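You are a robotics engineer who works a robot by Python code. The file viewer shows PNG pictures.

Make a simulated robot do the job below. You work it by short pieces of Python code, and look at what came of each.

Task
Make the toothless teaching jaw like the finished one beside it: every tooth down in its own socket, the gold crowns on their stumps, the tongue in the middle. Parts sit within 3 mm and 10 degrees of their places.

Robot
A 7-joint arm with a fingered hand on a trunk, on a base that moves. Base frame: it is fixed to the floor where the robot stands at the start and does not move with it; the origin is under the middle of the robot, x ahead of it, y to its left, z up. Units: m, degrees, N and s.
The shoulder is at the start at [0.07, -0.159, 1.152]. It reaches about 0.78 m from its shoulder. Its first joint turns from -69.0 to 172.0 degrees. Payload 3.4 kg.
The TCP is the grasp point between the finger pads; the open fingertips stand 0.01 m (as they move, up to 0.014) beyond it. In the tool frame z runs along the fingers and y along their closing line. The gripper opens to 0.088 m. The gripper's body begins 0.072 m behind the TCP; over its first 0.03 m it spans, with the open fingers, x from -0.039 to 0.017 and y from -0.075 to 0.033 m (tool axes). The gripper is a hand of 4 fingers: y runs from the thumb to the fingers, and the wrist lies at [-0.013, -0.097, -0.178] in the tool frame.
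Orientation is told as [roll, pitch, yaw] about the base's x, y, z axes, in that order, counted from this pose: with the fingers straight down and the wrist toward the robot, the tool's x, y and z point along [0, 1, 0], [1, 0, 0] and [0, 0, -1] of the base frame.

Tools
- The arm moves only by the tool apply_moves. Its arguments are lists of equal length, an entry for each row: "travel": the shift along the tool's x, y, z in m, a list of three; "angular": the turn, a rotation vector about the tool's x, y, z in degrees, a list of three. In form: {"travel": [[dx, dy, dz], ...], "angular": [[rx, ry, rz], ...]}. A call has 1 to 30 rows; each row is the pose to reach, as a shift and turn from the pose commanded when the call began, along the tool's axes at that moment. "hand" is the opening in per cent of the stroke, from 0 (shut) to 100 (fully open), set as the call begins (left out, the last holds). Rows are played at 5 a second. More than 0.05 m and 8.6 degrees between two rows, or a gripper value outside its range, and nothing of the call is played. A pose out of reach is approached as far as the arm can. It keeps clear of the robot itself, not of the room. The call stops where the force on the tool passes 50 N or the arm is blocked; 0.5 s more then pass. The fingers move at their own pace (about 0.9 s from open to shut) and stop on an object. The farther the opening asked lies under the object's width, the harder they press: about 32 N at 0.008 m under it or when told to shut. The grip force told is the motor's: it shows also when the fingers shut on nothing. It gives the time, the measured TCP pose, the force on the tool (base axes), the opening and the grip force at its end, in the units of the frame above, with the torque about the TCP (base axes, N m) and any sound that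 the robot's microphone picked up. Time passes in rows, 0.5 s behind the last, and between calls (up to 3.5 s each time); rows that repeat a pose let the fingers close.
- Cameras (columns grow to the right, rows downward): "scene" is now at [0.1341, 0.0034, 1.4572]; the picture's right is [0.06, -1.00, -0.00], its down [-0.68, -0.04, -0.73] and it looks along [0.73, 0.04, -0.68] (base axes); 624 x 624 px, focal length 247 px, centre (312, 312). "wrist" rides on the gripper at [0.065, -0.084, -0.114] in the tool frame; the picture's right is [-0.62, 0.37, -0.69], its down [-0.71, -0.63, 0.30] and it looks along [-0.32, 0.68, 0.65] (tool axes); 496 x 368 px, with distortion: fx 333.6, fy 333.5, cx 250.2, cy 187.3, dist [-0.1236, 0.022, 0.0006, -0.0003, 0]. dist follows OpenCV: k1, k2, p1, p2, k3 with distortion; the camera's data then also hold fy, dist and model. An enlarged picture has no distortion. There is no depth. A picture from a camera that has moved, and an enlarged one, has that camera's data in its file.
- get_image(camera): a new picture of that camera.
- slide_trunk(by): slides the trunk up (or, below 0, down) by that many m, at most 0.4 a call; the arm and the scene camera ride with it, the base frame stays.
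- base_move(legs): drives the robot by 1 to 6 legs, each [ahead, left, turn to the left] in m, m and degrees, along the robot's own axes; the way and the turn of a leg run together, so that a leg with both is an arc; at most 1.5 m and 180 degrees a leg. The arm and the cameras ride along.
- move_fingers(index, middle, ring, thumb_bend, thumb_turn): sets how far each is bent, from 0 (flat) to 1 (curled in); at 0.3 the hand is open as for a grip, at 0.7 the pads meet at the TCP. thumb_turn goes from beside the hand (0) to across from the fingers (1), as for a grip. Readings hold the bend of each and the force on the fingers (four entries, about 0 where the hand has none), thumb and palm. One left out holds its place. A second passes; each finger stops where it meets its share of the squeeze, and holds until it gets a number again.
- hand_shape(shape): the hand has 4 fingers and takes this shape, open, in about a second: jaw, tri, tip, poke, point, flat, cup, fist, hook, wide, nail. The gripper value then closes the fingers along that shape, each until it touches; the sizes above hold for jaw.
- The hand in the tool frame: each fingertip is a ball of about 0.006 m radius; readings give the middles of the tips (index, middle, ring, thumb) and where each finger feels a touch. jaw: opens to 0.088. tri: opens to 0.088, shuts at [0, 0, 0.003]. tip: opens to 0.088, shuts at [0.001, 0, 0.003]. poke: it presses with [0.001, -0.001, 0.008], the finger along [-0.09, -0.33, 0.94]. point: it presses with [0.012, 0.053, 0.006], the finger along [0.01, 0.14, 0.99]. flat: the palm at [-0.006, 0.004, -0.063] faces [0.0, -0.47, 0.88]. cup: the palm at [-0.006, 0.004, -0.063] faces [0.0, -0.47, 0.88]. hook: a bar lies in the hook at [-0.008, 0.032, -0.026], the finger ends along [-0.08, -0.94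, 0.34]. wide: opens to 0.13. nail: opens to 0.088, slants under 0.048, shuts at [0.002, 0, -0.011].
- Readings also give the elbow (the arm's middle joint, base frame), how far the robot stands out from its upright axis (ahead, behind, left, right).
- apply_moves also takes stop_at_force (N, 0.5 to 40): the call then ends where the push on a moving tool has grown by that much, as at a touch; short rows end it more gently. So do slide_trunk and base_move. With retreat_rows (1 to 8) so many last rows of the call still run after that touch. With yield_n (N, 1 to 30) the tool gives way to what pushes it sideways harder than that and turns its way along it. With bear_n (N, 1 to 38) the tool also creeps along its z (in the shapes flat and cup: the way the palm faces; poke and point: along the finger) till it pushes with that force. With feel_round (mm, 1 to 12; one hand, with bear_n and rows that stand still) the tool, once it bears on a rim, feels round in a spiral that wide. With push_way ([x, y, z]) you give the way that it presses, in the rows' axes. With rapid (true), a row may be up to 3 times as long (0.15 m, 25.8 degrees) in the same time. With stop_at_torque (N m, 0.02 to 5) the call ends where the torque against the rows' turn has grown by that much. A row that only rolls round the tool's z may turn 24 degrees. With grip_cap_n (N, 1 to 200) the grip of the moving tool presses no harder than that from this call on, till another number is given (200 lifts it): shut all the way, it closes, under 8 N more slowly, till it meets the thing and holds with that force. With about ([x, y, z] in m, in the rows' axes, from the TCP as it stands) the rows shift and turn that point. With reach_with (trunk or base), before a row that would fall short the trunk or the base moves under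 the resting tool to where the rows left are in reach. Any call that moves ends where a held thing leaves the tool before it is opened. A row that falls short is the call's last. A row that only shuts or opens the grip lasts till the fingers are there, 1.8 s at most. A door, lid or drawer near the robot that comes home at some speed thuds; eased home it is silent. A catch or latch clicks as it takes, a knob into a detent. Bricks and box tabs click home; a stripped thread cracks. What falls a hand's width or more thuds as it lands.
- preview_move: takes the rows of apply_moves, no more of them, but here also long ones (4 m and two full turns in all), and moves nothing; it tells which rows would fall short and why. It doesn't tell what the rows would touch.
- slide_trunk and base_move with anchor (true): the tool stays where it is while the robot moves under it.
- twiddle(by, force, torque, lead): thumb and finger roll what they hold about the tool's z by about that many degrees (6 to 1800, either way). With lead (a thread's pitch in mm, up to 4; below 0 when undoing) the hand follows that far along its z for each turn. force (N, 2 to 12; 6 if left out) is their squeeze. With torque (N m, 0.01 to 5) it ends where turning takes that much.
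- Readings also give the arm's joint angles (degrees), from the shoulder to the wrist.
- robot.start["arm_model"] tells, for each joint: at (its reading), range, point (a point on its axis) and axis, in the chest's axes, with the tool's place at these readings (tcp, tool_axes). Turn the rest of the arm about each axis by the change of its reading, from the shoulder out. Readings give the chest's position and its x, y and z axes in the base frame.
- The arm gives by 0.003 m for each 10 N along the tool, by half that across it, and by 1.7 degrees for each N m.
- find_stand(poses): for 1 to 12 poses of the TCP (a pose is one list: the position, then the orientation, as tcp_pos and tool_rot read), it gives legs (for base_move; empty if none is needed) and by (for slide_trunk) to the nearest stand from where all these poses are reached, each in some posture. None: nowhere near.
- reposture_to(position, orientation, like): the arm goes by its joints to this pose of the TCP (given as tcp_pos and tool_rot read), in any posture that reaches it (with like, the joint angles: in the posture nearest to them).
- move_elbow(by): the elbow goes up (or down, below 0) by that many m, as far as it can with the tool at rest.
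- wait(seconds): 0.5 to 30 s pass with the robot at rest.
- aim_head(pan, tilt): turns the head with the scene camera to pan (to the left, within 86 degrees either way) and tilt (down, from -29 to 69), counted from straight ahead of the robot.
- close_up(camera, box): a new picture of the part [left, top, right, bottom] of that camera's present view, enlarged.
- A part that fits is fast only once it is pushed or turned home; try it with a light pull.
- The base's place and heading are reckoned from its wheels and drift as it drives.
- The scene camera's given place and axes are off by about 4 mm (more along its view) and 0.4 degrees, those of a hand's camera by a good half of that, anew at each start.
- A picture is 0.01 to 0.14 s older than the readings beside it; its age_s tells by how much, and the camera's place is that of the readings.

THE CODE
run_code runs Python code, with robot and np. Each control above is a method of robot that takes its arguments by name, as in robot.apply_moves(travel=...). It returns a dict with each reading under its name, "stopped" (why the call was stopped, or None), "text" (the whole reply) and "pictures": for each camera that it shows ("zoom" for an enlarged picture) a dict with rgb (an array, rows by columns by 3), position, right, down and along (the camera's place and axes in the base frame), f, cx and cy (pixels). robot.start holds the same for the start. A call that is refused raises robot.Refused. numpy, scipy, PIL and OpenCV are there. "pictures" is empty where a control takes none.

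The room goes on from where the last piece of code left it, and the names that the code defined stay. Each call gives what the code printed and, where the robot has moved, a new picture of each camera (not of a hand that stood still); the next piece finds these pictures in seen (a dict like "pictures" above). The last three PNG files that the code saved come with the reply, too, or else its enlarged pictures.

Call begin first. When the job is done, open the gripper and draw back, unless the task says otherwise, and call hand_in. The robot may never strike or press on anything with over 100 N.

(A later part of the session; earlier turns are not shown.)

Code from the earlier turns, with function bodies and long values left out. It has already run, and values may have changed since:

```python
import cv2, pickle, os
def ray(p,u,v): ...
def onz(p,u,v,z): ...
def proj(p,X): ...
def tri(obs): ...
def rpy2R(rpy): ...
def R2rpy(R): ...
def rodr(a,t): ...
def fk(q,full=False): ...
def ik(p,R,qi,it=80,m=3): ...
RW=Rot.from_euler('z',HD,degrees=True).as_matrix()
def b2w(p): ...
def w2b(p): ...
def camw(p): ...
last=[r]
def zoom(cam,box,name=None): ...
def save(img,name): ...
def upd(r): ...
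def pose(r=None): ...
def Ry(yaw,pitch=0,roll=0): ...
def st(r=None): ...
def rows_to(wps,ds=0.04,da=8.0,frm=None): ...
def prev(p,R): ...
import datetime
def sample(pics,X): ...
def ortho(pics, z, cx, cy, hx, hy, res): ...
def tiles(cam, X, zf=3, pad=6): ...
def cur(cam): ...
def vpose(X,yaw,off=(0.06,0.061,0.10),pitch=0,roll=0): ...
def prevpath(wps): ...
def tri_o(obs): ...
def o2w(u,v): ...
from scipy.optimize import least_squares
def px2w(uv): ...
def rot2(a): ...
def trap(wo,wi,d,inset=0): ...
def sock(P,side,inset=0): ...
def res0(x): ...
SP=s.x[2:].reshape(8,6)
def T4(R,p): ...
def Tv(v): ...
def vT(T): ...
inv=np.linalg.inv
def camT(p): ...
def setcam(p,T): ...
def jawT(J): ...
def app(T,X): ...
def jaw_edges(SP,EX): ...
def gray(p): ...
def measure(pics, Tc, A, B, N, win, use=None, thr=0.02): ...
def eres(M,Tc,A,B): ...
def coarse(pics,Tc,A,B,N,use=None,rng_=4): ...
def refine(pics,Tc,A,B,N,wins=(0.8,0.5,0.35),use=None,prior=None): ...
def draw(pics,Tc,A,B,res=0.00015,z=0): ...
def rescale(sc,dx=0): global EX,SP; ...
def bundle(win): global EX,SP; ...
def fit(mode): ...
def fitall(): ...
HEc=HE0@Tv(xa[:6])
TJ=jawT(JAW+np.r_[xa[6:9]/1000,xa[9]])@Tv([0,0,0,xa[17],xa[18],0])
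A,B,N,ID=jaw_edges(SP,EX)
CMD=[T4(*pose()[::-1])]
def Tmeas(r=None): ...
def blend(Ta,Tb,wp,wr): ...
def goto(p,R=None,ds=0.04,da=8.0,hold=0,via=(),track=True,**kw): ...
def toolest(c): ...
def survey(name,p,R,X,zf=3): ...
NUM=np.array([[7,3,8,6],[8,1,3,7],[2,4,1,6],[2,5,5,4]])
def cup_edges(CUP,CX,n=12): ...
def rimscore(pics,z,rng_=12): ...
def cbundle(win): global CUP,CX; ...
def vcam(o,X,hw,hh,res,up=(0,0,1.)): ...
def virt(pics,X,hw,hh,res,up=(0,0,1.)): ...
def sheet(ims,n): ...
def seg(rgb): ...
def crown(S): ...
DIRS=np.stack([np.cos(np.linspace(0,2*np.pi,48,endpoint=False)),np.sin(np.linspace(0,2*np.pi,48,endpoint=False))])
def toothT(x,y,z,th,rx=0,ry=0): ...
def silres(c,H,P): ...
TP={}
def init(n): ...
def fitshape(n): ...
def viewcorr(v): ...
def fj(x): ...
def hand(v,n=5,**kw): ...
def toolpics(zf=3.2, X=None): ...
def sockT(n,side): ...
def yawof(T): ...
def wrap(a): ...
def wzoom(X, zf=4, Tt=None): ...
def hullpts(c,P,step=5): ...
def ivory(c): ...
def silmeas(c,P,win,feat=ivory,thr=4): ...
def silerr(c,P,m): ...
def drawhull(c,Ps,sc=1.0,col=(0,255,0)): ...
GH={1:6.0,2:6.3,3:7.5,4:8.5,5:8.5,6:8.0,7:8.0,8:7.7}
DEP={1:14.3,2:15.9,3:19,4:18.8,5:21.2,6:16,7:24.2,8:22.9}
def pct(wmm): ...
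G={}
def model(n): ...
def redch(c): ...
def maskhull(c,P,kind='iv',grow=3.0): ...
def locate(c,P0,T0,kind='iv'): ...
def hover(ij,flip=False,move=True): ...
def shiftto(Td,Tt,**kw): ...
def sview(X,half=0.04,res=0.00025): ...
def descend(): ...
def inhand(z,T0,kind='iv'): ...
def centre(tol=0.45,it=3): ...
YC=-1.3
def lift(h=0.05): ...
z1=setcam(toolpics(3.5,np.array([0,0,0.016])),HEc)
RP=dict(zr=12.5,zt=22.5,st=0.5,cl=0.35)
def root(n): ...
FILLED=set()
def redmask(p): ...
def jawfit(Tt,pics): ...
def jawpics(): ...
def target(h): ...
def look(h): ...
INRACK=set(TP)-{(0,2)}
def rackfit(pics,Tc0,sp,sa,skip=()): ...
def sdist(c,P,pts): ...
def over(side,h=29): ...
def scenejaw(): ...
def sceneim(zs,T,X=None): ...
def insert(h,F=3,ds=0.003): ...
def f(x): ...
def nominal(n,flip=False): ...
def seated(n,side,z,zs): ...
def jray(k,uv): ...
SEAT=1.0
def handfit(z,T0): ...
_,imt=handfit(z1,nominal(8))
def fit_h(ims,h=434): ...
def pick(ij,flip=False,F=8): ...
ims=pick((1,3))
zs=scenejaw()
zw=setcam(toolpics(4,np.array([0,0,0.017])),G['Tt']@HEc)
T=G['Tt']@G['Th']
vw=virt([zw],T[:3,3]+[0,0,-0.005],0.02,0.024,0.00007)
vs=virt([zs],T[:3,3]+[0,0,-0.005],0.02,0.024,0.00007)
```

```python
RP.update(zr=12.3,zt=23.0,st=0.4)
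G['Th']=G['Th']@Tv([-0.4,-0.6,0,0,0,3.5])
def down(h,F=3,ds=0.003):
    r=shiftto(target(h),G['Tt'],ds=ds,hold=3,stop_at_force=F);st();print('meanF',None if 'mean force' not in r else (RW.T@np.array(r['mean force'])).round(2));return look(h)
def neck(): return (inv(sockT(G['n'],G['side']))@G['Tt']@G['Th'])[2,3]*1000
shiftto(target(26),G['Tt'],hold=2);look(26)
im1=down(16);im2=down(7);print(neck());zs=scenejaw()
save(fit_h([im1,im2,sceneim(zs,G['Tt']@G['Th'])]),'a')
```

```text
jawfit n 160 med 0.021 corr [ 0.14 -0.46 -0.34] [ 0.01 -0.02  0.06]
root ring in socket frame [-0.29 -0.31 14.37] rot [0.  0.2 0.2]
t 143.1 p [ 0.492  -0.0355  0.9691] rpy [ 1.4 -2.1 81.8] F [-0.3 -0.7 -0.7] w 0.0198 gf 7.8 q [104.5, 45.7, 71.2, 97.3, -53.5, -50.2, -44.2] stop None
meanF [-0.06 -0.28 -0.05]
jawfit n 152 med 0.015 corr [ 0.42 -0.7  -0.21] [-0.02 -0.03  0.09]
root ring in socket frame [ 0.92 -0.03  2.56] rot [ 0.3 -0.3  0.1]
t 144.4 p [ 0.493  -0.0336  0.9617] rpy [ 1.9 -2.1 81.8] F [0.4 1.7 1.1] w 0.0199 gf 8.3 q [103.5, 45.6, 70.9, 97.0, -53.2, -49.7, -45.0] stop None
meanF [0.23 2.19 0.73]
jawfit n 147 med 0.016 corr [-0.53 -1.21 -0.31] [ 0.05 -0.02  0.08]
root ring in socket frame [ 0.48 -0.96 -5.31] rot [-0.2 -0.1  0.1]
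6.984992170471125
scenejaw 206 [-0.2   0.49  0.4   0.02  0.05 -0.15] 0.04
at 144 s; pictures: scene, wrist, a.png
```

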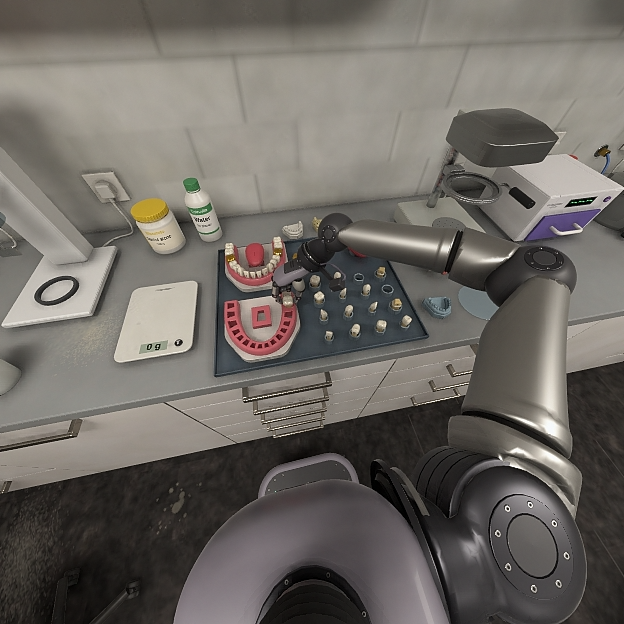

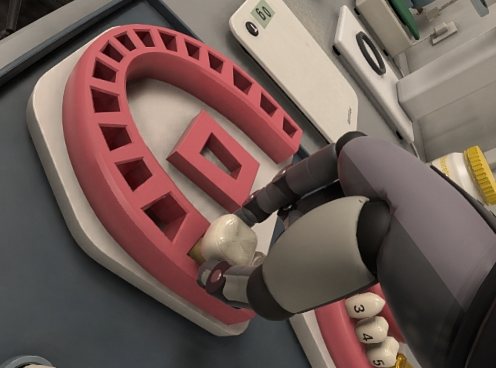

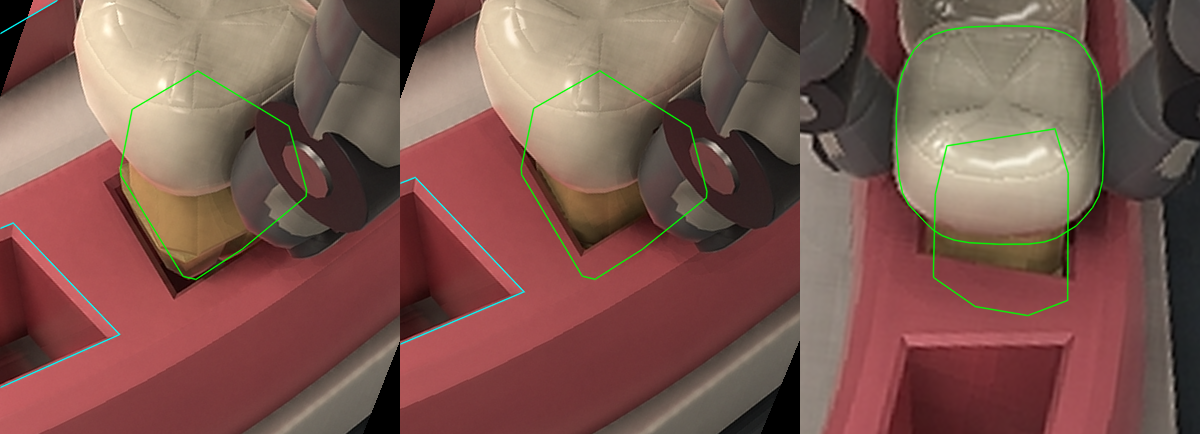

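```python
def seatfit(n,side,views):
    Ts_=sockT(n,side);d=np.zeros(3)
    return None
def release(extra=8):
    n,side=G['n'],G['side']
    r=hand(pct(DEP[n]+extra),n=5);st();FILLED.add(n*side)
    z=toolpics(3.5,np.array([0,0,0.008]));ps=jawpics();Tt,_=jawfit(toolest(z),ps);z=setcam(z,Tt@HEc)
    lift(0.045);zs=scenejaw();Ts_=sockT(n,side)@Tv([0,0,SEAT,0,0,0]);X=Ts_[:3,3]+[0,0,.008]
    G['zr']=z;G['zs']=zs
    return [drawhull(virt([c],X,0.02,0.026,0.00012),[app(Ts_,model(n))]) for c in(z,zs)]
im=down(-0.8,3,0.0015);print(neck());save(fit_h([im]+release()),'a')
```

```text
t 146.4 p [ 0.493  -0.0344  0.9544] rpy [ 2.1 -2.3 81.5] F [-0.2  0.6  0.5] w 0.0199 gf 8.3 q [102.9, 45.3, 70.4, 96.9, -53.5, -48.6, -44.9] stop None
meanF [-0.52  0.19  0.55]
jawfit n 148 med 0.014 corr [-0.43 -1.06 -0.24] [-0.01 -0.02 -0.02]
root ring in socket frame [  0.04  -0.16 -12.29] rot [-0.2 -0.  -0.3]
0.005679708747803255
t 148.4 p [ 0.4939 -0.0333  0.9537] rpy [ 2.1 -2.3 81.5] F [-0.7  0.7  0.3] w 0.0316 gf 0.0 q [102.8, 45.2, 70.4, 96.7, -53.5, -48.5, -45.0] stop None
jawfit n 146 med 0.016 corr [ 0.19 -1.09 -0.2 ] [-0.   -0.03 -0.05]
t 150.1 p [ 0.493  -0.0335  0.9985] rpy [ 2.1 -2.3 81.5] F [ 0.6  0.6 -0.2] w 0.0316 gf 0.1 q [106.2, 45.7, 73.9, 96.6, -52.6, -53.7, -42.0] stop None
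scenejaw 200 [-0.15  0.48  0.59  0.02  0.05 -0.15] 0.03
at 150 s; pictures: scene, wrist, a.png
```

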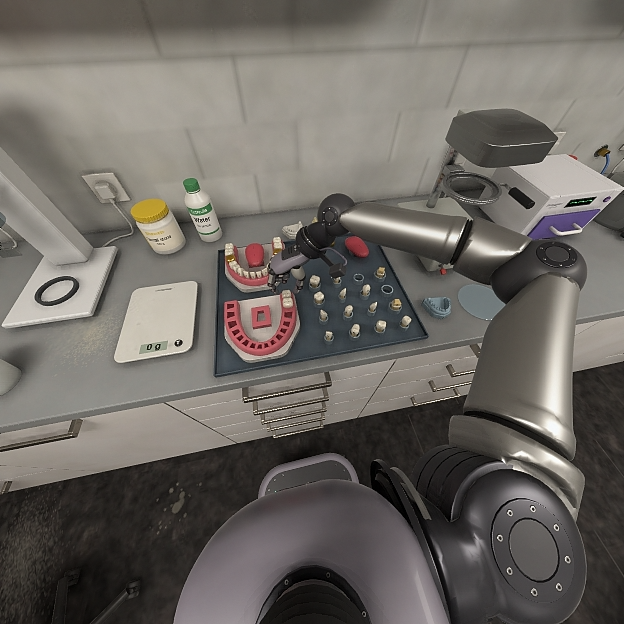

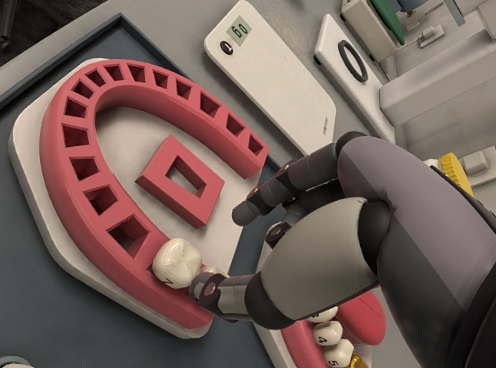

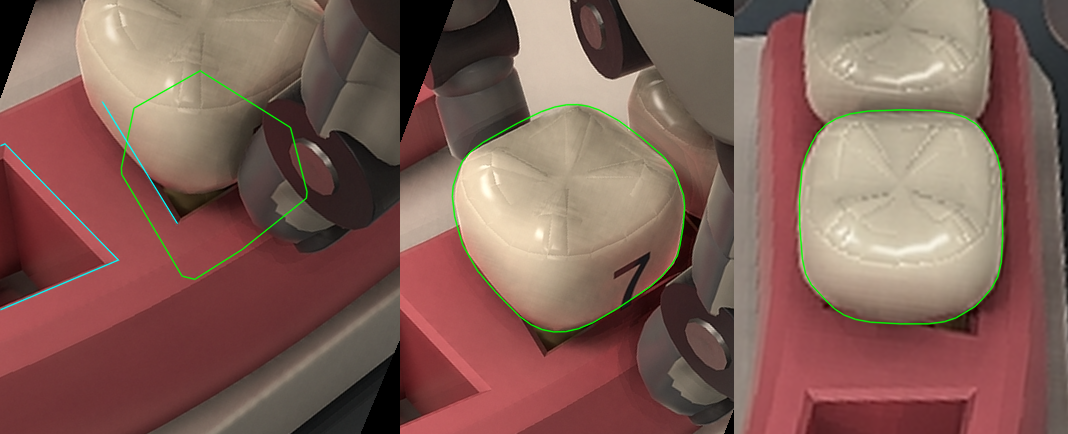

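```python
def over(side,h=28):
    G['side']=side;Td=target(h);pc=CMD[0][:3,3];zt=1.025
    via=[(np.r_[pc[:2],max(pc[2],zt)],CMD[0][:3,:3]),(np.r_[Td[:2,3],zt],Td[:3,:3])]
    t=prevpath(via+[(target(0)[:3,3],Td[:3,:3])]);assert t.startswith('every row'),t
    r=goto(np.r_[Td[:2,3],max(Td[2,3]+0.015,1.0)],Td[:3,:3],via=via,ds=0.03);assert not r['stopped'],r['stopped']
    r=goto(Td[:3,3],Td[:3,:3],ds=0.01,hold=2,stop_at_force=3);st();return look(h)
def check():
    zs=scenejaw();zw=setcam(toolpics(4,np.array([0,0,0.017])),G['Tt']@HEc);T=G['Tt']@G['Th'];n=G['n'];X=T[:3,3]+[0,0,-0.004]
    G['vw']=virt([zw],X,0.018,0.026,0.0001);G['vs']=virt([zs],X,0.018,0.026,0.0001)
    return [drawhull(w,[app(T,model(n)),app(T,root(n))]) for w in(G['vw'],G['vs'])]
ims=pick((1,0));save(fit_h(ims),'a');assert G['ok']
over(1);save(fit_h(ims[1:]+check(),520),'a')
```

```text
t 154.8 p [ 0.5073 -0.1123  0.9857] rpy [  0.3   0.  -61.7] F [-0.3  0.1 -0.3] w 0.0376 gf 0.1 q [128.5, 22.4, 46.5, 104.5, -89.1, -82.4, 131.6] stop None
tooth (1, 0) 8 shift [ 1.04 -0.15] dyaw 0.1 res 0.132
t 157.1 p [ 0.5088 -0.1161  0.939 ] rpy [ -0.1  -0.3 -61.7] F [ 0.7  1.1 -0.2] w 0.0376 gf 0.1 q [123.5, 20.8, 43.8, 104.2, -93.0, -79.0, 135.6] stop None
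off [-0.36 -1.36 -0.49]
in tool [ 0.82 -1.18 10.7 ] res 0.19
in tool [ 0.13 -1.64 10.7 ] res 0.19
t 160.4 p [ 0.5079 -0.1155  0.9385] rpy [ -0.1  -0.3 -61.7] F [-0.3 -0.7 -0.2] w 0.0165 gf 8.1 q [123.5, 20.7, 43.8, 103.9, -92.9, -79.0, 135.5] stop None
[0.0008, 0.0128, 0.0034] [0.0, -0.0174, 0.002] [[0.0012, 0.01, 0.0042], None, None, [0.0012, -0.0122, 0.0028]] [0.12, -0.02, 0.17]
t 162.5 p [ 0.508  -0.1177  0.9877] rpy [ -0.1  -0.3 -61.7] F [-0.4 -0.3  0.3] w 0.0165 gf 8.4 q [129.0, 22.7, 46.3, 104.1, -88.9, -82.8, 130.5] stop None
in-hand delta [ 0.28 -0.63 -0.27  5.27  1.17 -2.61] ring [ -0.1    1.28 -13.18] res 0.23 38 13 OK
t 167.0 p [0.517  0.1012 0.9823] rpy [  5.4   0.9 -88.2] F [ 0.5  0.5 -0.2] w 0.0165 gf 8.0 q [112.4, -21.0, 53.7, 50.5, -67.6, -101.6, 148.6] stop None
jawfit n 29 med 0.031 corr [-0.84  0.17 -0.22] [ 0.01  0.   -0.  ]
root ring in socket frame [-0.41  1.49 15.11] rot [-0.1 -0.1 -0.1]
scenejaw 189 [-0.09  0.46  0.59  0.01  0.04 -0.13] 0.03
at 167 s; pictures: scene, wrist, a.png
```

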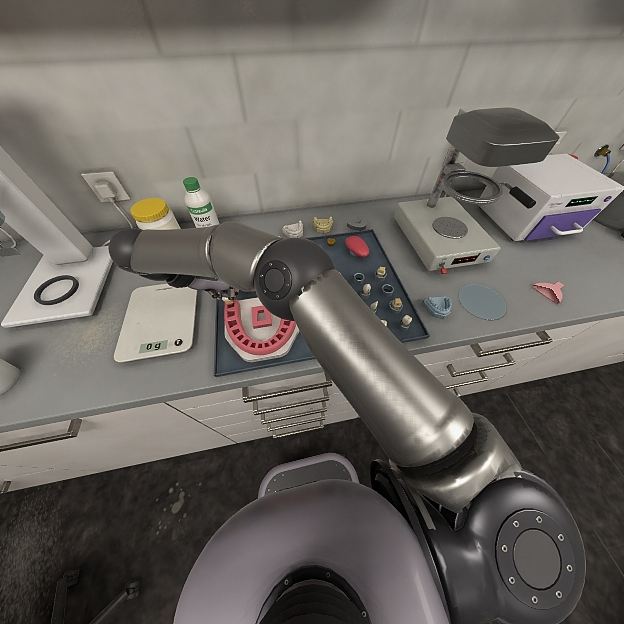

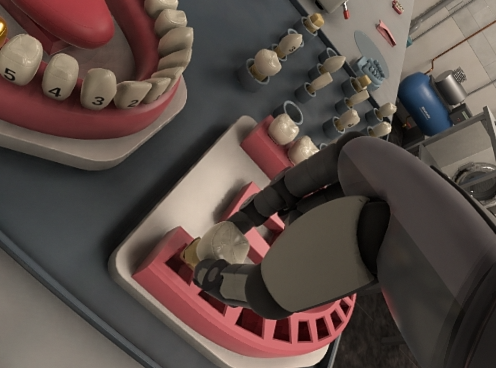

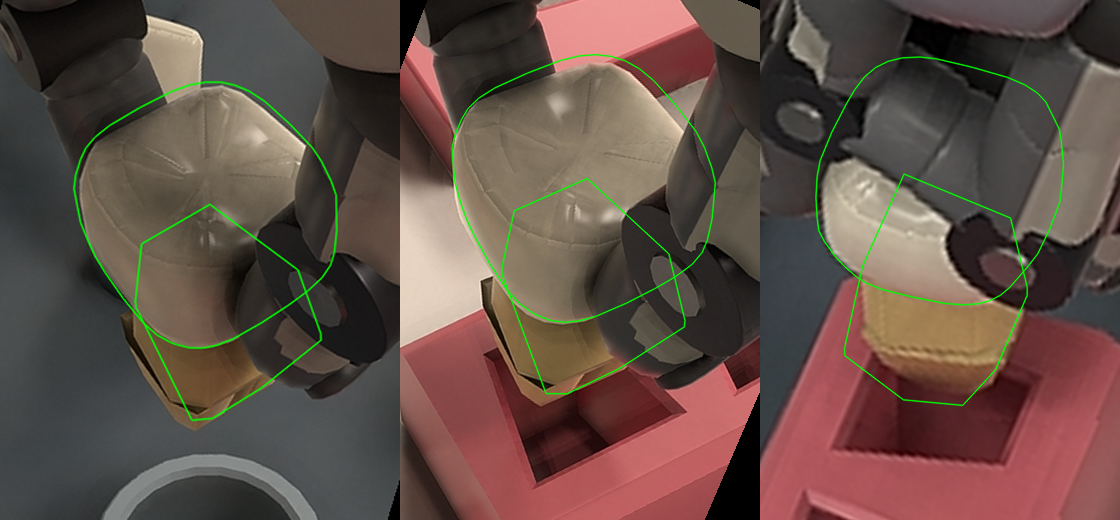

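```python
def seg(rgb):
    f=cv2.GaussianBlur(rgb.astype(np.float32),(0,0),0.8)+1;R_,G_,B_=f[...,0],f[...,1],f[...,2]
    tan=(R_>26)&(B_<0.60*R_)&(G_>0.60*R_)&(B_<0.76*G_)
    iv=(R_>B_*1.12+2)&(R_>72)&(G_>0.7*R_)&~tan
    return iv,tan
def root(n):
    t=trap(*SP[n-1,3:],1+RP['cl']);two=n>=6;L=[(0,.8,.8),(-11,1,1),(-12.5,.99,.99),(-17.5,.8,.9 if two else .8),(-23,.42,.68 if two else .42)]
    return np.vstack([np.c_[t*[a,b],z*np.ones(4)] for z,a,b in L])/1000
def handfit(zs_,T0,pri=(1.0,0.45,0.45,1.3,2.0,2.5),quiet=False):
    # pivot at the root's key; tooth frame: x along the pinch, y across it
    n=G['n'];zs_=zs_ if isinstance(zs_,list) else [setcam(zs_,HEc)];Pc,Pr=model(n),root(n);d=np.zeros(6)
    piv=T4(np.eye(3),[0,0,-0.004]);TT=lambda v:T0@piv@Tv(v)@inv(piv);info=[]
    for g in(2.5,1.2):
        T=TT(d);obs=[]
        for vi,z in enumerate(zs_):
            k=z['f']/np.linalg.norm(z['position'])/1000
            th=proj(z,np.array([[0.0005,-DEP[n]/2000-0.0065,0.002],[0.0005,-DEP[n]/2000-0.017,-0.012],[0.0,-DEP[n]/2000-0.022,-0.025]]))
            def free(P):
                uv=proj(z,P);i=(uv@DIRS).argmax(0);return np.linalg.norm(uv[i][:,None]-th[None],axis=2).min(1)>9.5*k,i
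            uc,_=free(app(T,Pc));ur,ir=free(app(T,Pr));ur&=ir>=4
            hull=cv2.convexHull(proj(z,app(T,Pc)).astype(np.float32));uvr=proj(z,app(T,Pr))
            ur&=np.array([cv2.pointPolygonTest(hull,tuple(map(float,uvr[i])),True)<-0.5*k for i in ir])
            try: obs.append((z,maskhull(z,app(T,Pr),'tan',g),Pr,ur,(1.0 if vi==0 else 0.6)*np.where(ir<12,1,0.5)[ur]))
            except Exception: pass
            if vi==0:
                try: obs.append((z,maskhull(z,app(T,Pc),'iv' if n!=6 else 'both',g),Pc,uc,0.4))
                except Exception: pass
        rb=lambda e:np.arctan(e/g*3)*g/3
        f=lambda v:np.r_[np.concatenate([rb(silres(z,H,app(TT(v),P))[u]-0.1)*w for z,H,P,u,w in obs])/0.5,v/np.array(pri)]
        s=least_squares(f,d);d=s.x
    T=TT(d);ok=np.abs(d[:3]).max()<2.2 and np.abs(d[3:]).max()<7
    print('in-hand delta',d.round(2),'res',np.median(np.abs(s.fun)).round(2),[int(o[3].sum()) for o in obs],'OK' if ok else 'BAD');G['ok']=ok
    ims=[]
    for z in zs_:
        v=virt([z],[0,0,0.014],0.018,0.026,0.0001,up=(0,0,-1.));ims.append(drawhull(v,[app(T,Pc),app(T,Pr)]))
    return T,np.hstack(ims)
_,i0=handfit(z1,nominal(8));_,i1=handfit(G['zh'],G['T0'])
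def refit(scene=True,**kw):
    zs=scenejaw();zw=setcam(toolpics(4,np.array([0,0,0.015])),HEc);G['views']=[zw,setcam(zs,inv(G['Tt'])@camT(zs))]
    G['Th'],im=handfit(G['views'] if scene else G['views'][:1],G['T0'],**kw)
    if not scene:
        v=virt([G['views'][1]],[0,0,0.014],0.018,0.026,0.0001,up=(0,0,-1.));im=np.hstack([im,drawhull(v,[app(G['Th'],model(G['n'])),app(G['Th'],root(G['n']))])])
    return im
save(np.hstack([i0,i1,refit()]),'a')
```

```text
in-hand delta [-0.11 -0.46 -0.22  0.16  1.29  0.6 ] res 0.22 [18, 39] OK
in-hand delta [-0.   -0.18 -0.1   0.46  0.88  0.21] res 0.3 [18, 39] OK
scenejaw 189 [-0.11  0.48  0.6   0.01  0.04 -0.14] 0.03
in-hand delta [-0.44 -0.08  0.02  0.24  0.65  0.52] res 0.35 [18, 39, 25] OK
at 167 s; pictures: a.png
```

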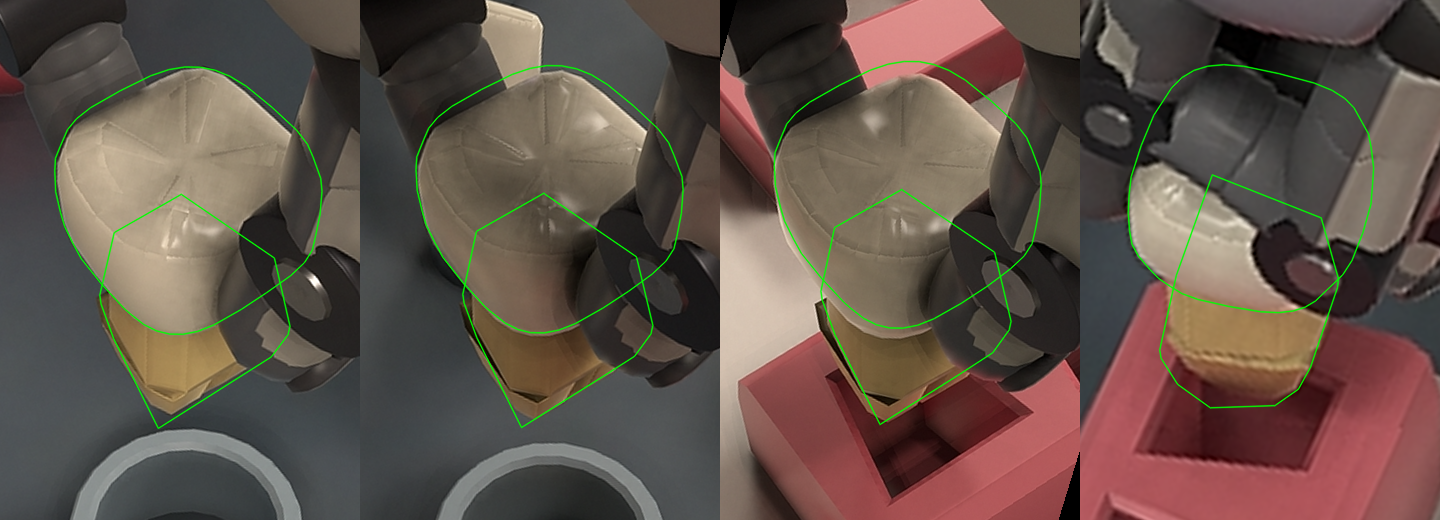

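```python
def root(n):
    t=trap(*SP[n-1,3:],1+RP['cl']);two=n in(6,7);L=[(0,.8,.8),(-11,1,1),(-12.5,.99,.99),(-17.5,.76,.85 if two else .76),(-23,.4,.6 if two else .42)]
    return np.vstack([np.c_[t*[a,b],z*np.ones(4)] for z,a,b in L])/1000
import io,contextlib
def quiet(fn,*a,**k):
    with contextlib.redirect_stdout(io.StringIO()): return fn(*a,**k)
def state():
    S_=inv(sockT(G['n'],G['side']))@G['Tt']@G['Th'];ring=app(S_,[[0,0,-.0115]])[0]*1000;r=last[0]
    F=sockT(G['n'],G['side'])[:3,:3].T@RW.T@np.array(r.get('mean force',r['wrist_force']))
    print('neck %.1f'%(S_[2,3]*1000),'key xy',ring[:2].round(1),'F(sock)',F.round(1),'w',r['grip_width'],'STOP' if r['stopped'] else '');return S_[2,3]*1000,ring,F
def stage(h,F=3,ds=0.003,gain=0.8,off=(0,0)):
    Td=target(h);Tt=G['Tt'];Td[:3,3]+=sockT(G['n'],G['side'])[:3,:3]@np.r_[off,0]/1000;Td[:2,3]=Tt[:2,3]+gain*(Td[:2,3]-Tt[:2,3])
    r=shiftto(Td,Tt,ds=ds,hold=3,stop_at_force=F);im=quiet(look,h);return im,state()
def put(rel=True):
    quiet(look,28);ims=[]
    im,(h,ring,F)=stage(25,gain=1)
    if np.abs(ring[:2]).max()>1.0: im,(h,ring,F)=stage(24.5)
    for hh in(16,7,-0.8):
        im,(h,ring,F)=stage(hh,ds=0.003 if hh>0 else 0.0015);ims.append(im)
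        if h>max(hh,1.2)+1.6: print('not down');return ims[-2:]+quiet(check)
    return [ims[0],ims[-1]]+(quiet(release) if rel else [])
im=refit();save(fit_h(put()),'a')
```

```text
scenejaw 188 [-0.14  0.49  0.57  0.01  0.05 -0.14] 0.03
in-hand delta [-0.24 -0.39 -0.3  -0.16  0.45  0.76] res 0.32 [18, 39, 25] OK
neck 25.7 key xy [ 0.1 -1.1] F(sock) [-0.2 -0.   0.2] w 0.0165 
neck 24.1 key xy [ 0.9 -0.1] F(sock) [ 0.  -0.  -0.1] w 0.0165 
neck 15.1 key xy [-1.1 -0.3] F(sock) [0.1 0.1 0. ] w 0.0165 
neck 8.6 key xy [0.7 1.9] F(sock) [-0.3 -0.1  0. ] w 0.0165 
not down
at 172 s; pictures: scene, wrist, a.png
```

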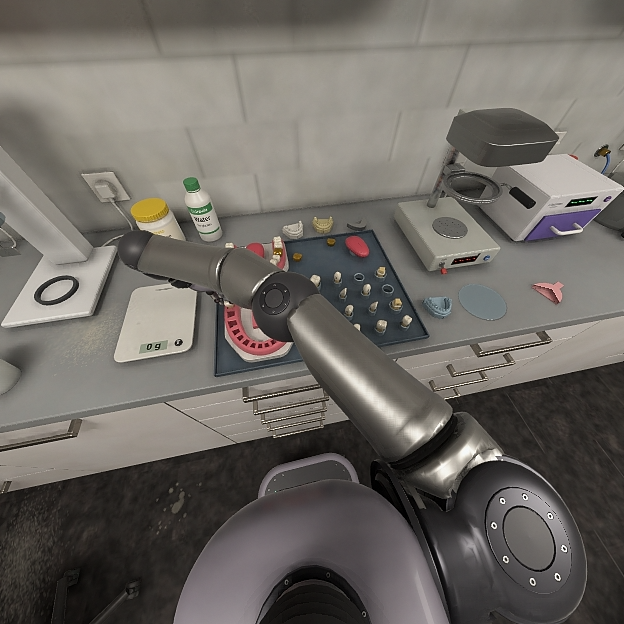

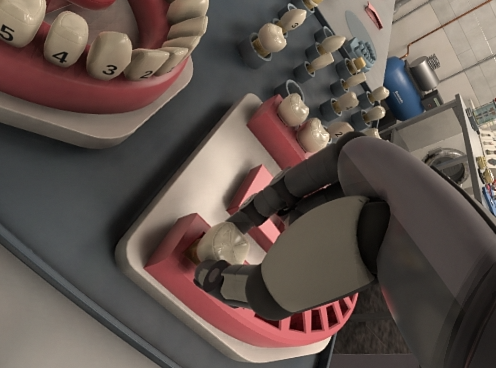

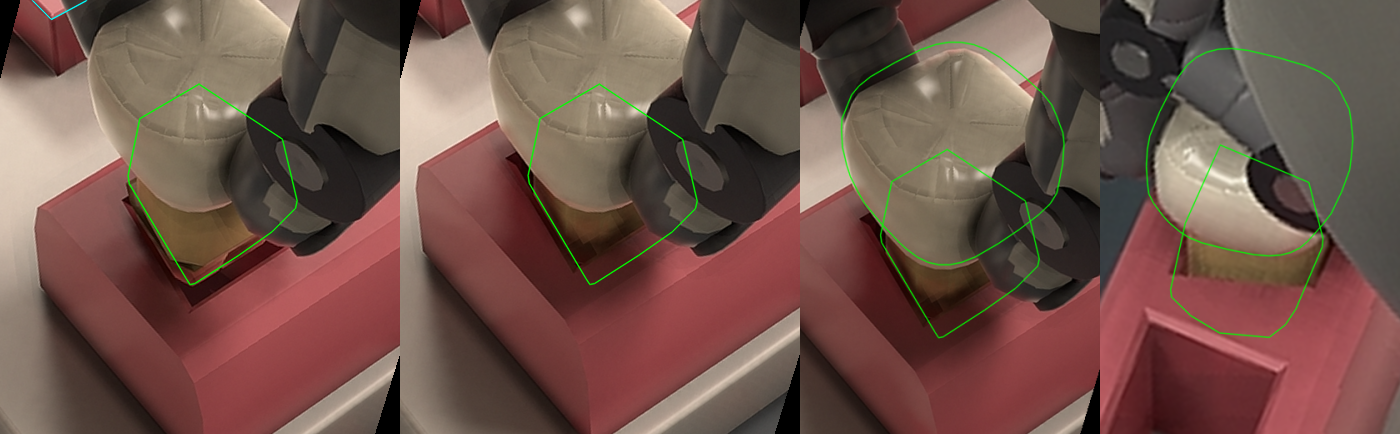

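```python
def jawpics():
    return [zoom('wrist',b) for b in([0,0,200,148],[0,130,200,278],[0,220,200,368],[130,70,330,218],[120,190,320,338],[210,220,410,368])]
def redmask(p):
    if 'rm' not in p:
        f=cv2.GaussianBlur(p['rgb'].astype(np.float32),(0,0),1)+1;p['rm']=cv2.erode(((f[...,0]>1.3*f[...,1])&(f[...,2]>0.8*f[...,1])).astype(np.uint8),np.ones((3,3)))
    return p['rm']
def jawfit(Tt,pics):
    Tc0=inv(TJ)@Tt@HEc;use=~np.isin(ID,list(FILLED));ok=np.zeros(len(A),bool)
    for p in pics:
        q=setcam(p,Tc0);m=redmask(p);h,w=m.shape;good=np.ones(len(A),bool)
        mb=cv2.dilate(m,np.ones((15,15)))
        for t in(.2,.5,.8):
            uv=proj(q,A+t*(B-A));ins=(uv[:,0]>0)&(uv[:,0]<w-1)&(uv[:,1]>0)&(uv[:,1]<h-1);iv,iu=uv[:,1].clip(0,h-1).astype(int),uv[:,0].clip(0,w-1).astype(int)
            good&=ins&(np.where(ID==0,mb[iv,iu],m[iv,iu])>0)
        ok|=good
    use&=ok;G['q']=0
    if use.sum()<6: print('jawfit: too few');return Tt,use
    Tc=coarse(pics,Tc0,A,B,N,use,2.0)
    for w in(0.8,0.5,0.35):
        M=measure(pics,Tc,A,B,N,w,use)
        def f(v):
            T=Tc@Tv(v);e=eres(M,T,A,B)/0.1;e=np.sign(e)*np.sqrt(np.log1p((e*0.4/w)**2))*w/0.4
            return np.r_[e*0.5,vT(inv(Tt)@TJ@T@inv(HEc))/[.7,.7,.6,.1,.1,.1]]
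        s=least_squares(f,np.zeros(6));Tc=Tc@Tv(s.x)
    e=eres(M,Tc,A,B);T=TJ@Tc@inv(HEc);G['q']=int((np.abs(e)<0.08).sum());good=G['q']>=14 and G['q']>0.5*len(e)
    print('jawfit n',len(e),'inl',G['q'],'med',np.median(np.abs(e)).round(3),'corr',((T-Tt)[:3,3]*1000).round(2),'' if good else 'WEAK')
    if not good: G['q']=0
    return (T if good else Tt),use
def state():
    S_=inv(sockT(G['n'],G['side']))@G['Tt']@G['Th'];ring=app(S_,[[0,0,-.0115]])[0]*1000;r=last[0]
    F=sockT(G['n'],G['side'])[:3,:3].T@RW.T@np.array(r.get('mean force',r['wrist_force']))
    print('neck %.1f'%(S_[2,3]*1000),'key xy',ring[:2].round(1),'F(sock)',F.round(1),'w',r['grip_width'],'q',G['q'],'STOP' if r['stopped'] else '');return S_[2,3]*1000,ring,F
def stage(h,F=3,ds=0.003,gain=0.7,off=(0,0)):
    Td=target(h);Tt=G['Tt'];Td[:2,3]=Tt[:2,3]+gain*(1 if G['q'] else 0.5)*(Td[:2,3]-Tt[:2,3]);Td[:3,3]+=sockT(G['n'],G['side'])[:3,:3]@np.r_[off,0]/1000
    Td[:3,:3]=blend(Tt,Td,0,1 if gain==1 else 0.3)[:3,:3]
    r=shiftto(Td,Tt,ds=ds,hold=3,stop_at_force=F);im=quiet(look,h);return im,state()
def put(rel=True,start=0):
    ims=[];quiet(look,28);h,ring,F=state()
    if start==0:
        im,(h,ring,F)=stage(25,gain=1)
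        if np.abs(ring[:2]).max()>1.0: im,(h,ring,F)=stage(24.5)
    for hh in(16,7,-0.8)[start:]:
        off=np.where(np.abs(F[:2])>0.6,F[:2]*0.25,0).clip(-1,1) if hh<16 else (0,0)
        im,(h,ring,F)=stage(hh,ds=0.003 if hh>0 else 0.0015,gain=0.6 if hh>0 else 0.3,off=off);ims.append(im)
        if h>max(hh,1.2)+1.8: print('not down');return ims[-2:]+quiet(check)
    return [ims[0],ims[-1]]+(quiet(release) if rel else [])
look(7);save(fit_h(put(start=2)),'a')
```

```text
jawfit n 46 inl 42 med 0.029 corr [-0.09  0.08 -0.12] 
root ring in socket frame [ 0.37  0.41 -4.26] rot [ 0.1  0.  -0.1]
neck 8.0 key xy [0.4 0.4] F(sock) [-0.3 -0.1  0. ] w 0.0165 q 42 
neck 1.3 key xy [-0.  1.] F(sock) [-0.6 -1.   1.6] w 0.0165 q 50 STOP
at 177 s; pictures: scene, wrist, a.png
```

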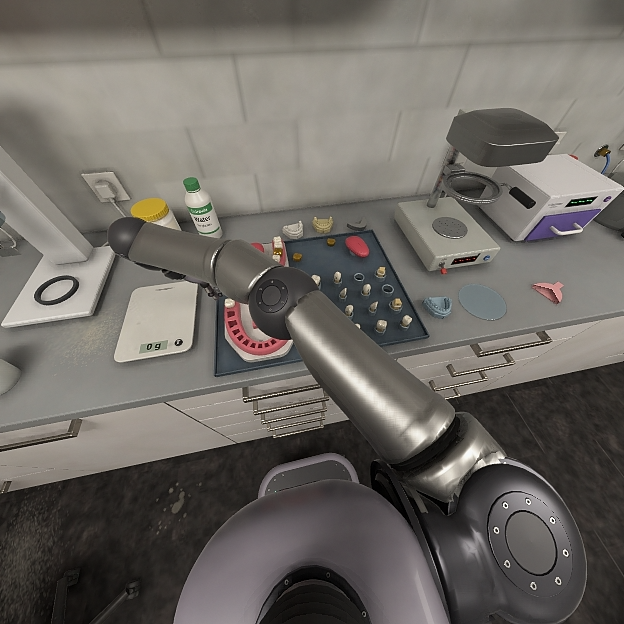

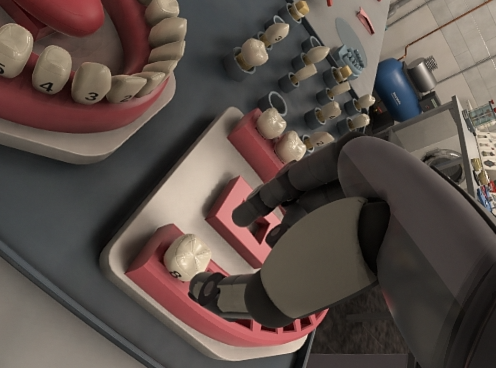

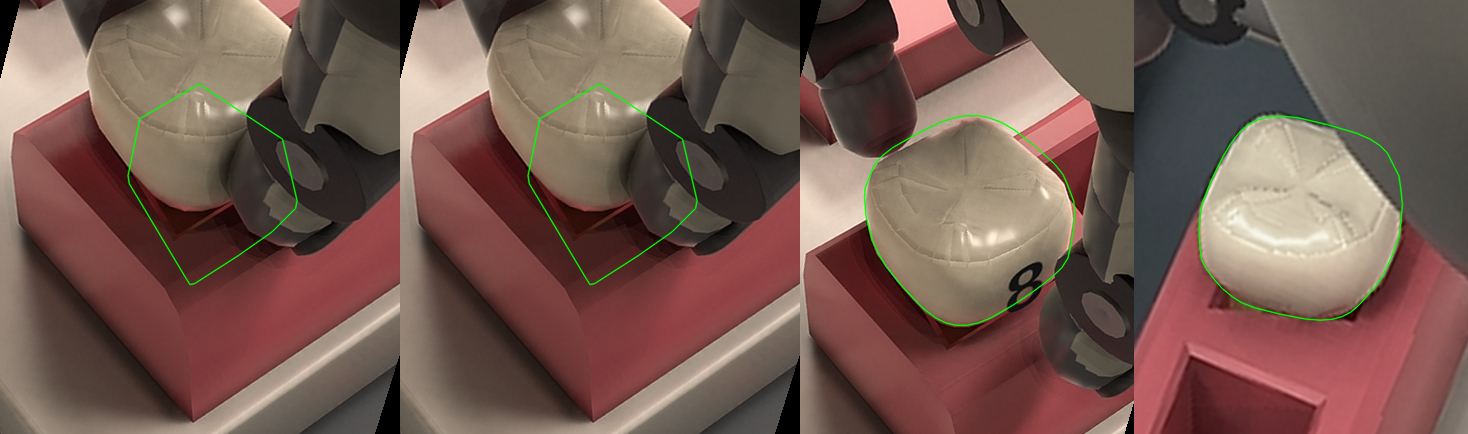

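```python
def pick(ij,flip=False,F=8):
    im0=hover(ij,flip);n=G['n']
    assert np.linalg.norm(G['T'][:2,3]*1000-TP[ij][:2])<3.5
    quiet(descend);assert not last[0]['stopped'],'descend stopped'
    im1=centre(it=4);assert np.abs(G['Th0'][:2,3]*1000-[0,YC]).max()<1.0
    r=hand(0,n=8,grip_cap_n=F);print('w',r['grip_width'],r['grip_force'],r['fingertips'][0],r['fingertips'][3],r.get('touch'),r['mean force'])
    assert r['grip_width']>0.007
    lift(0.048);INRACK.discard(ij)
    T0=nominal(n,flip);T0[0,3]=G['Th0'][0,3]*0.7;G['T0']=T0
    G['zh']=toolpics(3.5,np.array([0,0,0.012]));G['Th'],im2=handfit(G['zh'],T0)
    return [im1,im2]
def fetch(ij,side,scene=True,**kw):
    ims=pick(ij,**kw);save(fit_h(ims),'a');assert G['ok']
    quiet(over,side);state();save(fit_h(ims[1:]+[refit(scene)],520),'a')
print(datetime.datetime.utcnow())
fetch((0,0),1)
```

```text
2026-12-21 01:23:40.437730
!! off [166.5 149.4  -1.4   0.5   0.1 144.7] None t: 177.8
tcp_pos: [0.68, 0.3767, 0.9864]
tool_rot: [-0.3, 0.2, -66.6]
wrist_force: [0.3, -0.5, 0.1]
moment: [-0.04, 0.0, -0.03]
grip_width: 0.0347
grip_force: 0.1
shape: tip
bend: [0.52, 0.93, 0.95, 0
t 177.8 p [0.5198 0.1043 0.9864] rpy [ -0.3   0.2 -91.6] F [ 0.1 -0.6  0.1] w 0.0347 gf 0.1 q [101.6, -23.7, 67.2, 33.7, -83.0, -114.4, 141.7] stop None
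tooth (0, 0) 7 shift [2.36 2.73] dyaw 0.3 res 0.135
Traceback (most recent call last):
  File "code62", line 17, in <module>
    fetch((0,0),1)
    ~~~~~^^^^^^^^^
  File "code62", line 14, in fetch
    ims=pick(ij,**kw);save(fit_h(ims),'a');assert G['ok']
  File "code62", line 4, in pick
    assert np.linalg.norm(G['T'][:2,3]*1000-TP[ij][:2])<3.5
           ^^^^^^^^^^^^^^^^^^^^^^^^^^^^^^^^^^^^^^^^^^^^^^^^
AssertionError
at 178 s; pictures: scene, wrist, 569_zoom.png
```

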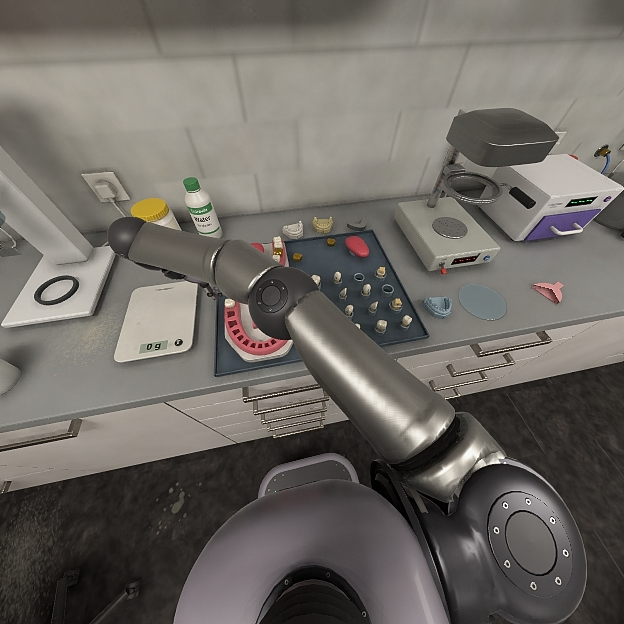

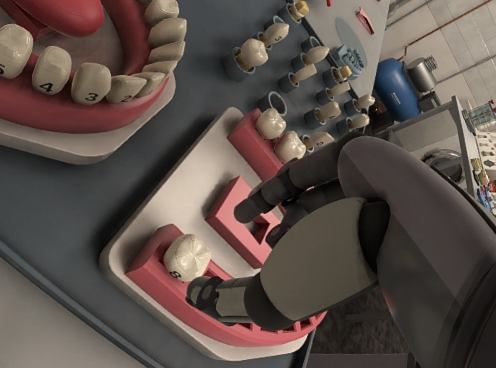

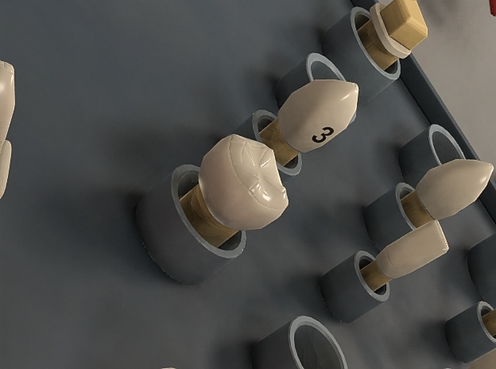

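```python
print([l for l in last[0]['text'].split('\n') if ':' not in l[:25] or 'short' in l])
_goto=goto
def goto(p,R=None,strict=True,**kw):
    r=_goto(p,R,**kw)
    if strict and not r['stopped'] and 'bear_n' not in kw:
        e=np.linalg.norm(pose()[0]-np.array(p))
        assert e<0.008,('fell short',e,[l for l in r['text'].split('\n') if 'short' in l])
    return r
def depart(zt=1.025):
    # waypoint that leaves a stretched pose upward and inward
    pc,Rc=CMD[0][:3,3],CMD[0][:3,:3];y=R2rpy(Rc)[2]
    if pc[2]>=zt: return []
    if y<-70 and pc[1]>0.05: return [(np.r_[pc[0]-0.005,pc[1]-0.02,zt],Ry(y+20))]
    return [(np.r_[pc[:2],zt],Rc)]
def hover(ij,flip=False,move=True):
    n=NUM[ij];T=toothT(*TP[ij]);y=wrap(TP[ij][3]-(0 if flip else 180));G.clear();G.update(ij=ij,n=n,flip=flip)
    p=np.r_[T[:2,3],0.985];pc=CMD[0][:3,3];via=[]
    if np.linalg.norm(pc[:2]-p[:2])>0.02: via=depart()+[(np.r_[p[:2],1.02],Ry(y))]
    t=prevpath(via+[(p,Ry(y))]);assert t.startswith('every row'),t
    if move: r=goto(p,Ry(y),via=via,hold=2,hand=pct(DEP[n]+14),grip_cap_n=8);st();assert not r['stopped']
    z=wzoom(T[:3,3]+[0,0,0.006],3.5);Tt=toolest(z);z=setcam(z,Tt@HEc)
    T2,e,H=locate(z,model(n),T,'iv' if n!=6 else 'both');G.update(Tt=Tt,T=T2,z=z)
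    print('tooth',ij,n,'shift',((T2-T)[:2,3]*1000).round(2),'dyaw',round(wrap(yawof(T2)-yawof(T)),1),'res',round(e,3))
    im=drawhull(z,[app(T2,model(n))]);cv2.polylines(im,[H.astype(np.int32)],True,(255,0,0),1);return im
def over(side,h=28):
    G['side']=side;Td=target(h);y=R2rpy(Td[:3,:3])[2];zt=1.025
    wp=(np.r_[Td[0,3]-0.005,Td[1,3]-0.02,zt],Ry(y+20)) if y<-70 else (np.r_[Td[:2,3],zt],Td[:3,:3])
    via=depart()+[wp];p1=np.r_[Td[:2,3],max(Td[2,3]+0.012,0.997)]
    t=prevpath(via+[(p1,Td[:3,:3]),(target(0)[:3,3],Td[:3,:3])]);assert t.startswith('every row'),t
    r=goto(p1,Td[:3,:3],via=via,ds=0.03);assert not r['stopped'],r['stopped']
    r=goto(Td[:3,3],Td[:3,:3],ds=0.01,hold=2,stop_at_force=3);st();return look(h)
def lift(h=0.05):
    C=CMD[0];r=goto(C[:3,3]+[0,0,h],C[:3,:3],ds=0.008,strict=False);st();return r
fetch((0,0),1)
```

```text
["out of reach, approached as far as the arm can: row 1 (row 1: the arm would meet the robot's body; short by 0.034 m and 0.0 degrees)", "joints allow a turn about the tool's z of: [0.0, -230.0]", 'trunk travel left (down, up): [-0.765, 0.075]']
t 183.0 p [ 0.5612 -0.1144  0.9836] rpy [-0.1 -0.2 52.9] F [ 0.1  0.3 -0.3] w 0.0349 gf 0.1 q [107.4, 50.5, 69.9, 91.3, -67.5, -47.9, -19.7] stop None
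tooth (0, 0) 7 shift [ 0.93 -0.84] dyaw -0.3 res 0.173
in tool [ 0.55 -0.38 11.  ] res 0.17
in tool [-0.89 -1.51 11.  ] res 0.13
in tool [ 0.54 -1.1  11.  ] res 0.22
in tool [ 0.04 -0.69 11.  ] res 0.09
w 0.0178 8.6 [-0.0006, 0.0131, 0.0029] [0.0003, -0.0181, 0.0031] [[0.0, 0.0094, 0.0043], None, None, [0.0009, -0.0139, 0.0033]] [-0.01, 0.08, 0.04]
t 192.0 p [ 0.5655 -0.1147  0.9889] rpy [ 0.1 -0.1 53.5] F [-0.9 -0.9  0.4] w 0.0178 gf 7.9 q [107.8, 50.0, 70.2, 90.0, -66.1, -48.8, -21.1] stop None
in-hand delta [ 0.21 -0.22 -0.14 -0.18  1.29  0.46] res 0.28 [15, 39] OK
neck 27.2 key xy [-0.1  1.7] F(sock) [ 0.5 -0.2 -0.2] w 0.017 q 22 
scenejaw 180 [-0.11  0.46  0.58  0.01  0.05 -0.15] 0.03
in-hand delta [-0.36  0.06  0.07 -0.09  0.26  1.24] res 0.38 [18, 41, 25] OK
at 199 s; pictures: scene, wrist, a.png
```

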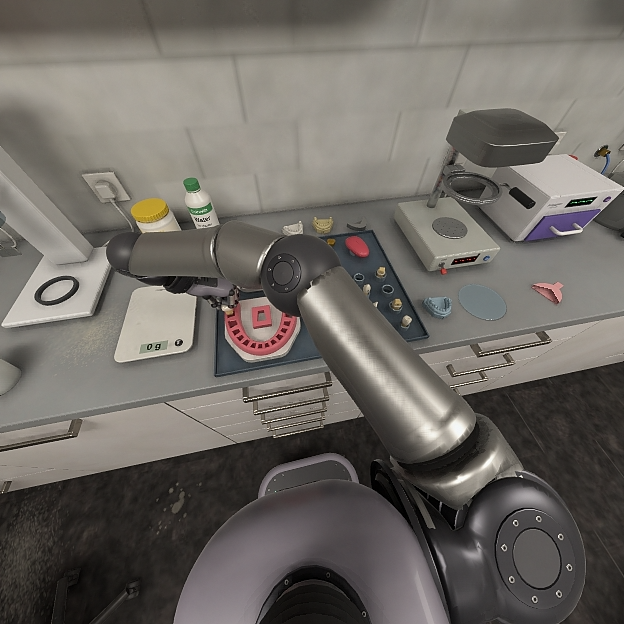

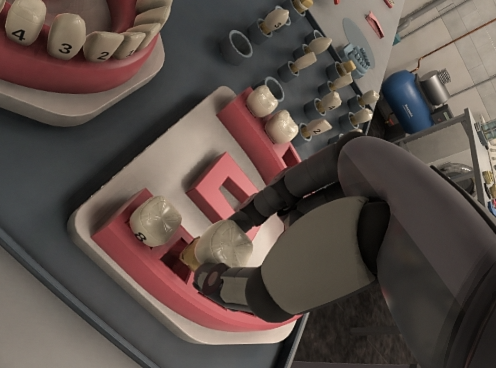

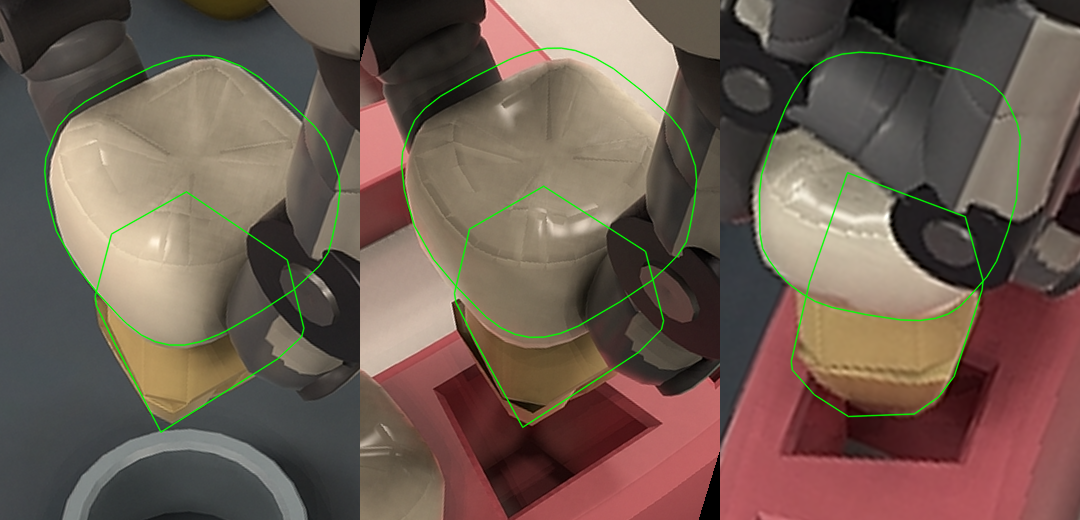

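```python
G['Th']=blend(G['Th'],quiet(handfit,G['zh'],G['T0'])[0],.5,.5)
save(fit_h(put()),'a');st()
```

```text
neck 27.3 key xy [-0.3  1.8] F(sock) [ 0.5 -0.2 -0.2] w 0.017 q 22 
neck 25.1 key xy [-0.4 -0.5] F(sock) [ 0.3  0.2 -0.2] w 0.017 q 0 
neck 15.9 key xy [ 0.2 -1.1] F(sock) [ 0.   0.4 -0.1] w 0.0169 q 0 
neck 6.9 key xy [ 0.1 -0.9] F(sock) [ 0.6 -0.  -0. ] w 0.0168 q 0 
neck 1.3 key xy [0.3 0.2] F(sock) [ 1.   0.  -0.3] w 0.0168 q 0 STOP
t 208.5 p [0.493  0.1019 1.0013] rpy [ -0.4   0.5 -89.3] F [ 1.  -0.  -0.2] w 0.0347 gf 0.0 q [113.5, -20.0, 57.9, 50.7, -65.3, -108.1, 147.2] stop None
at 209 s; pictures: scene, wrist, a.png
```

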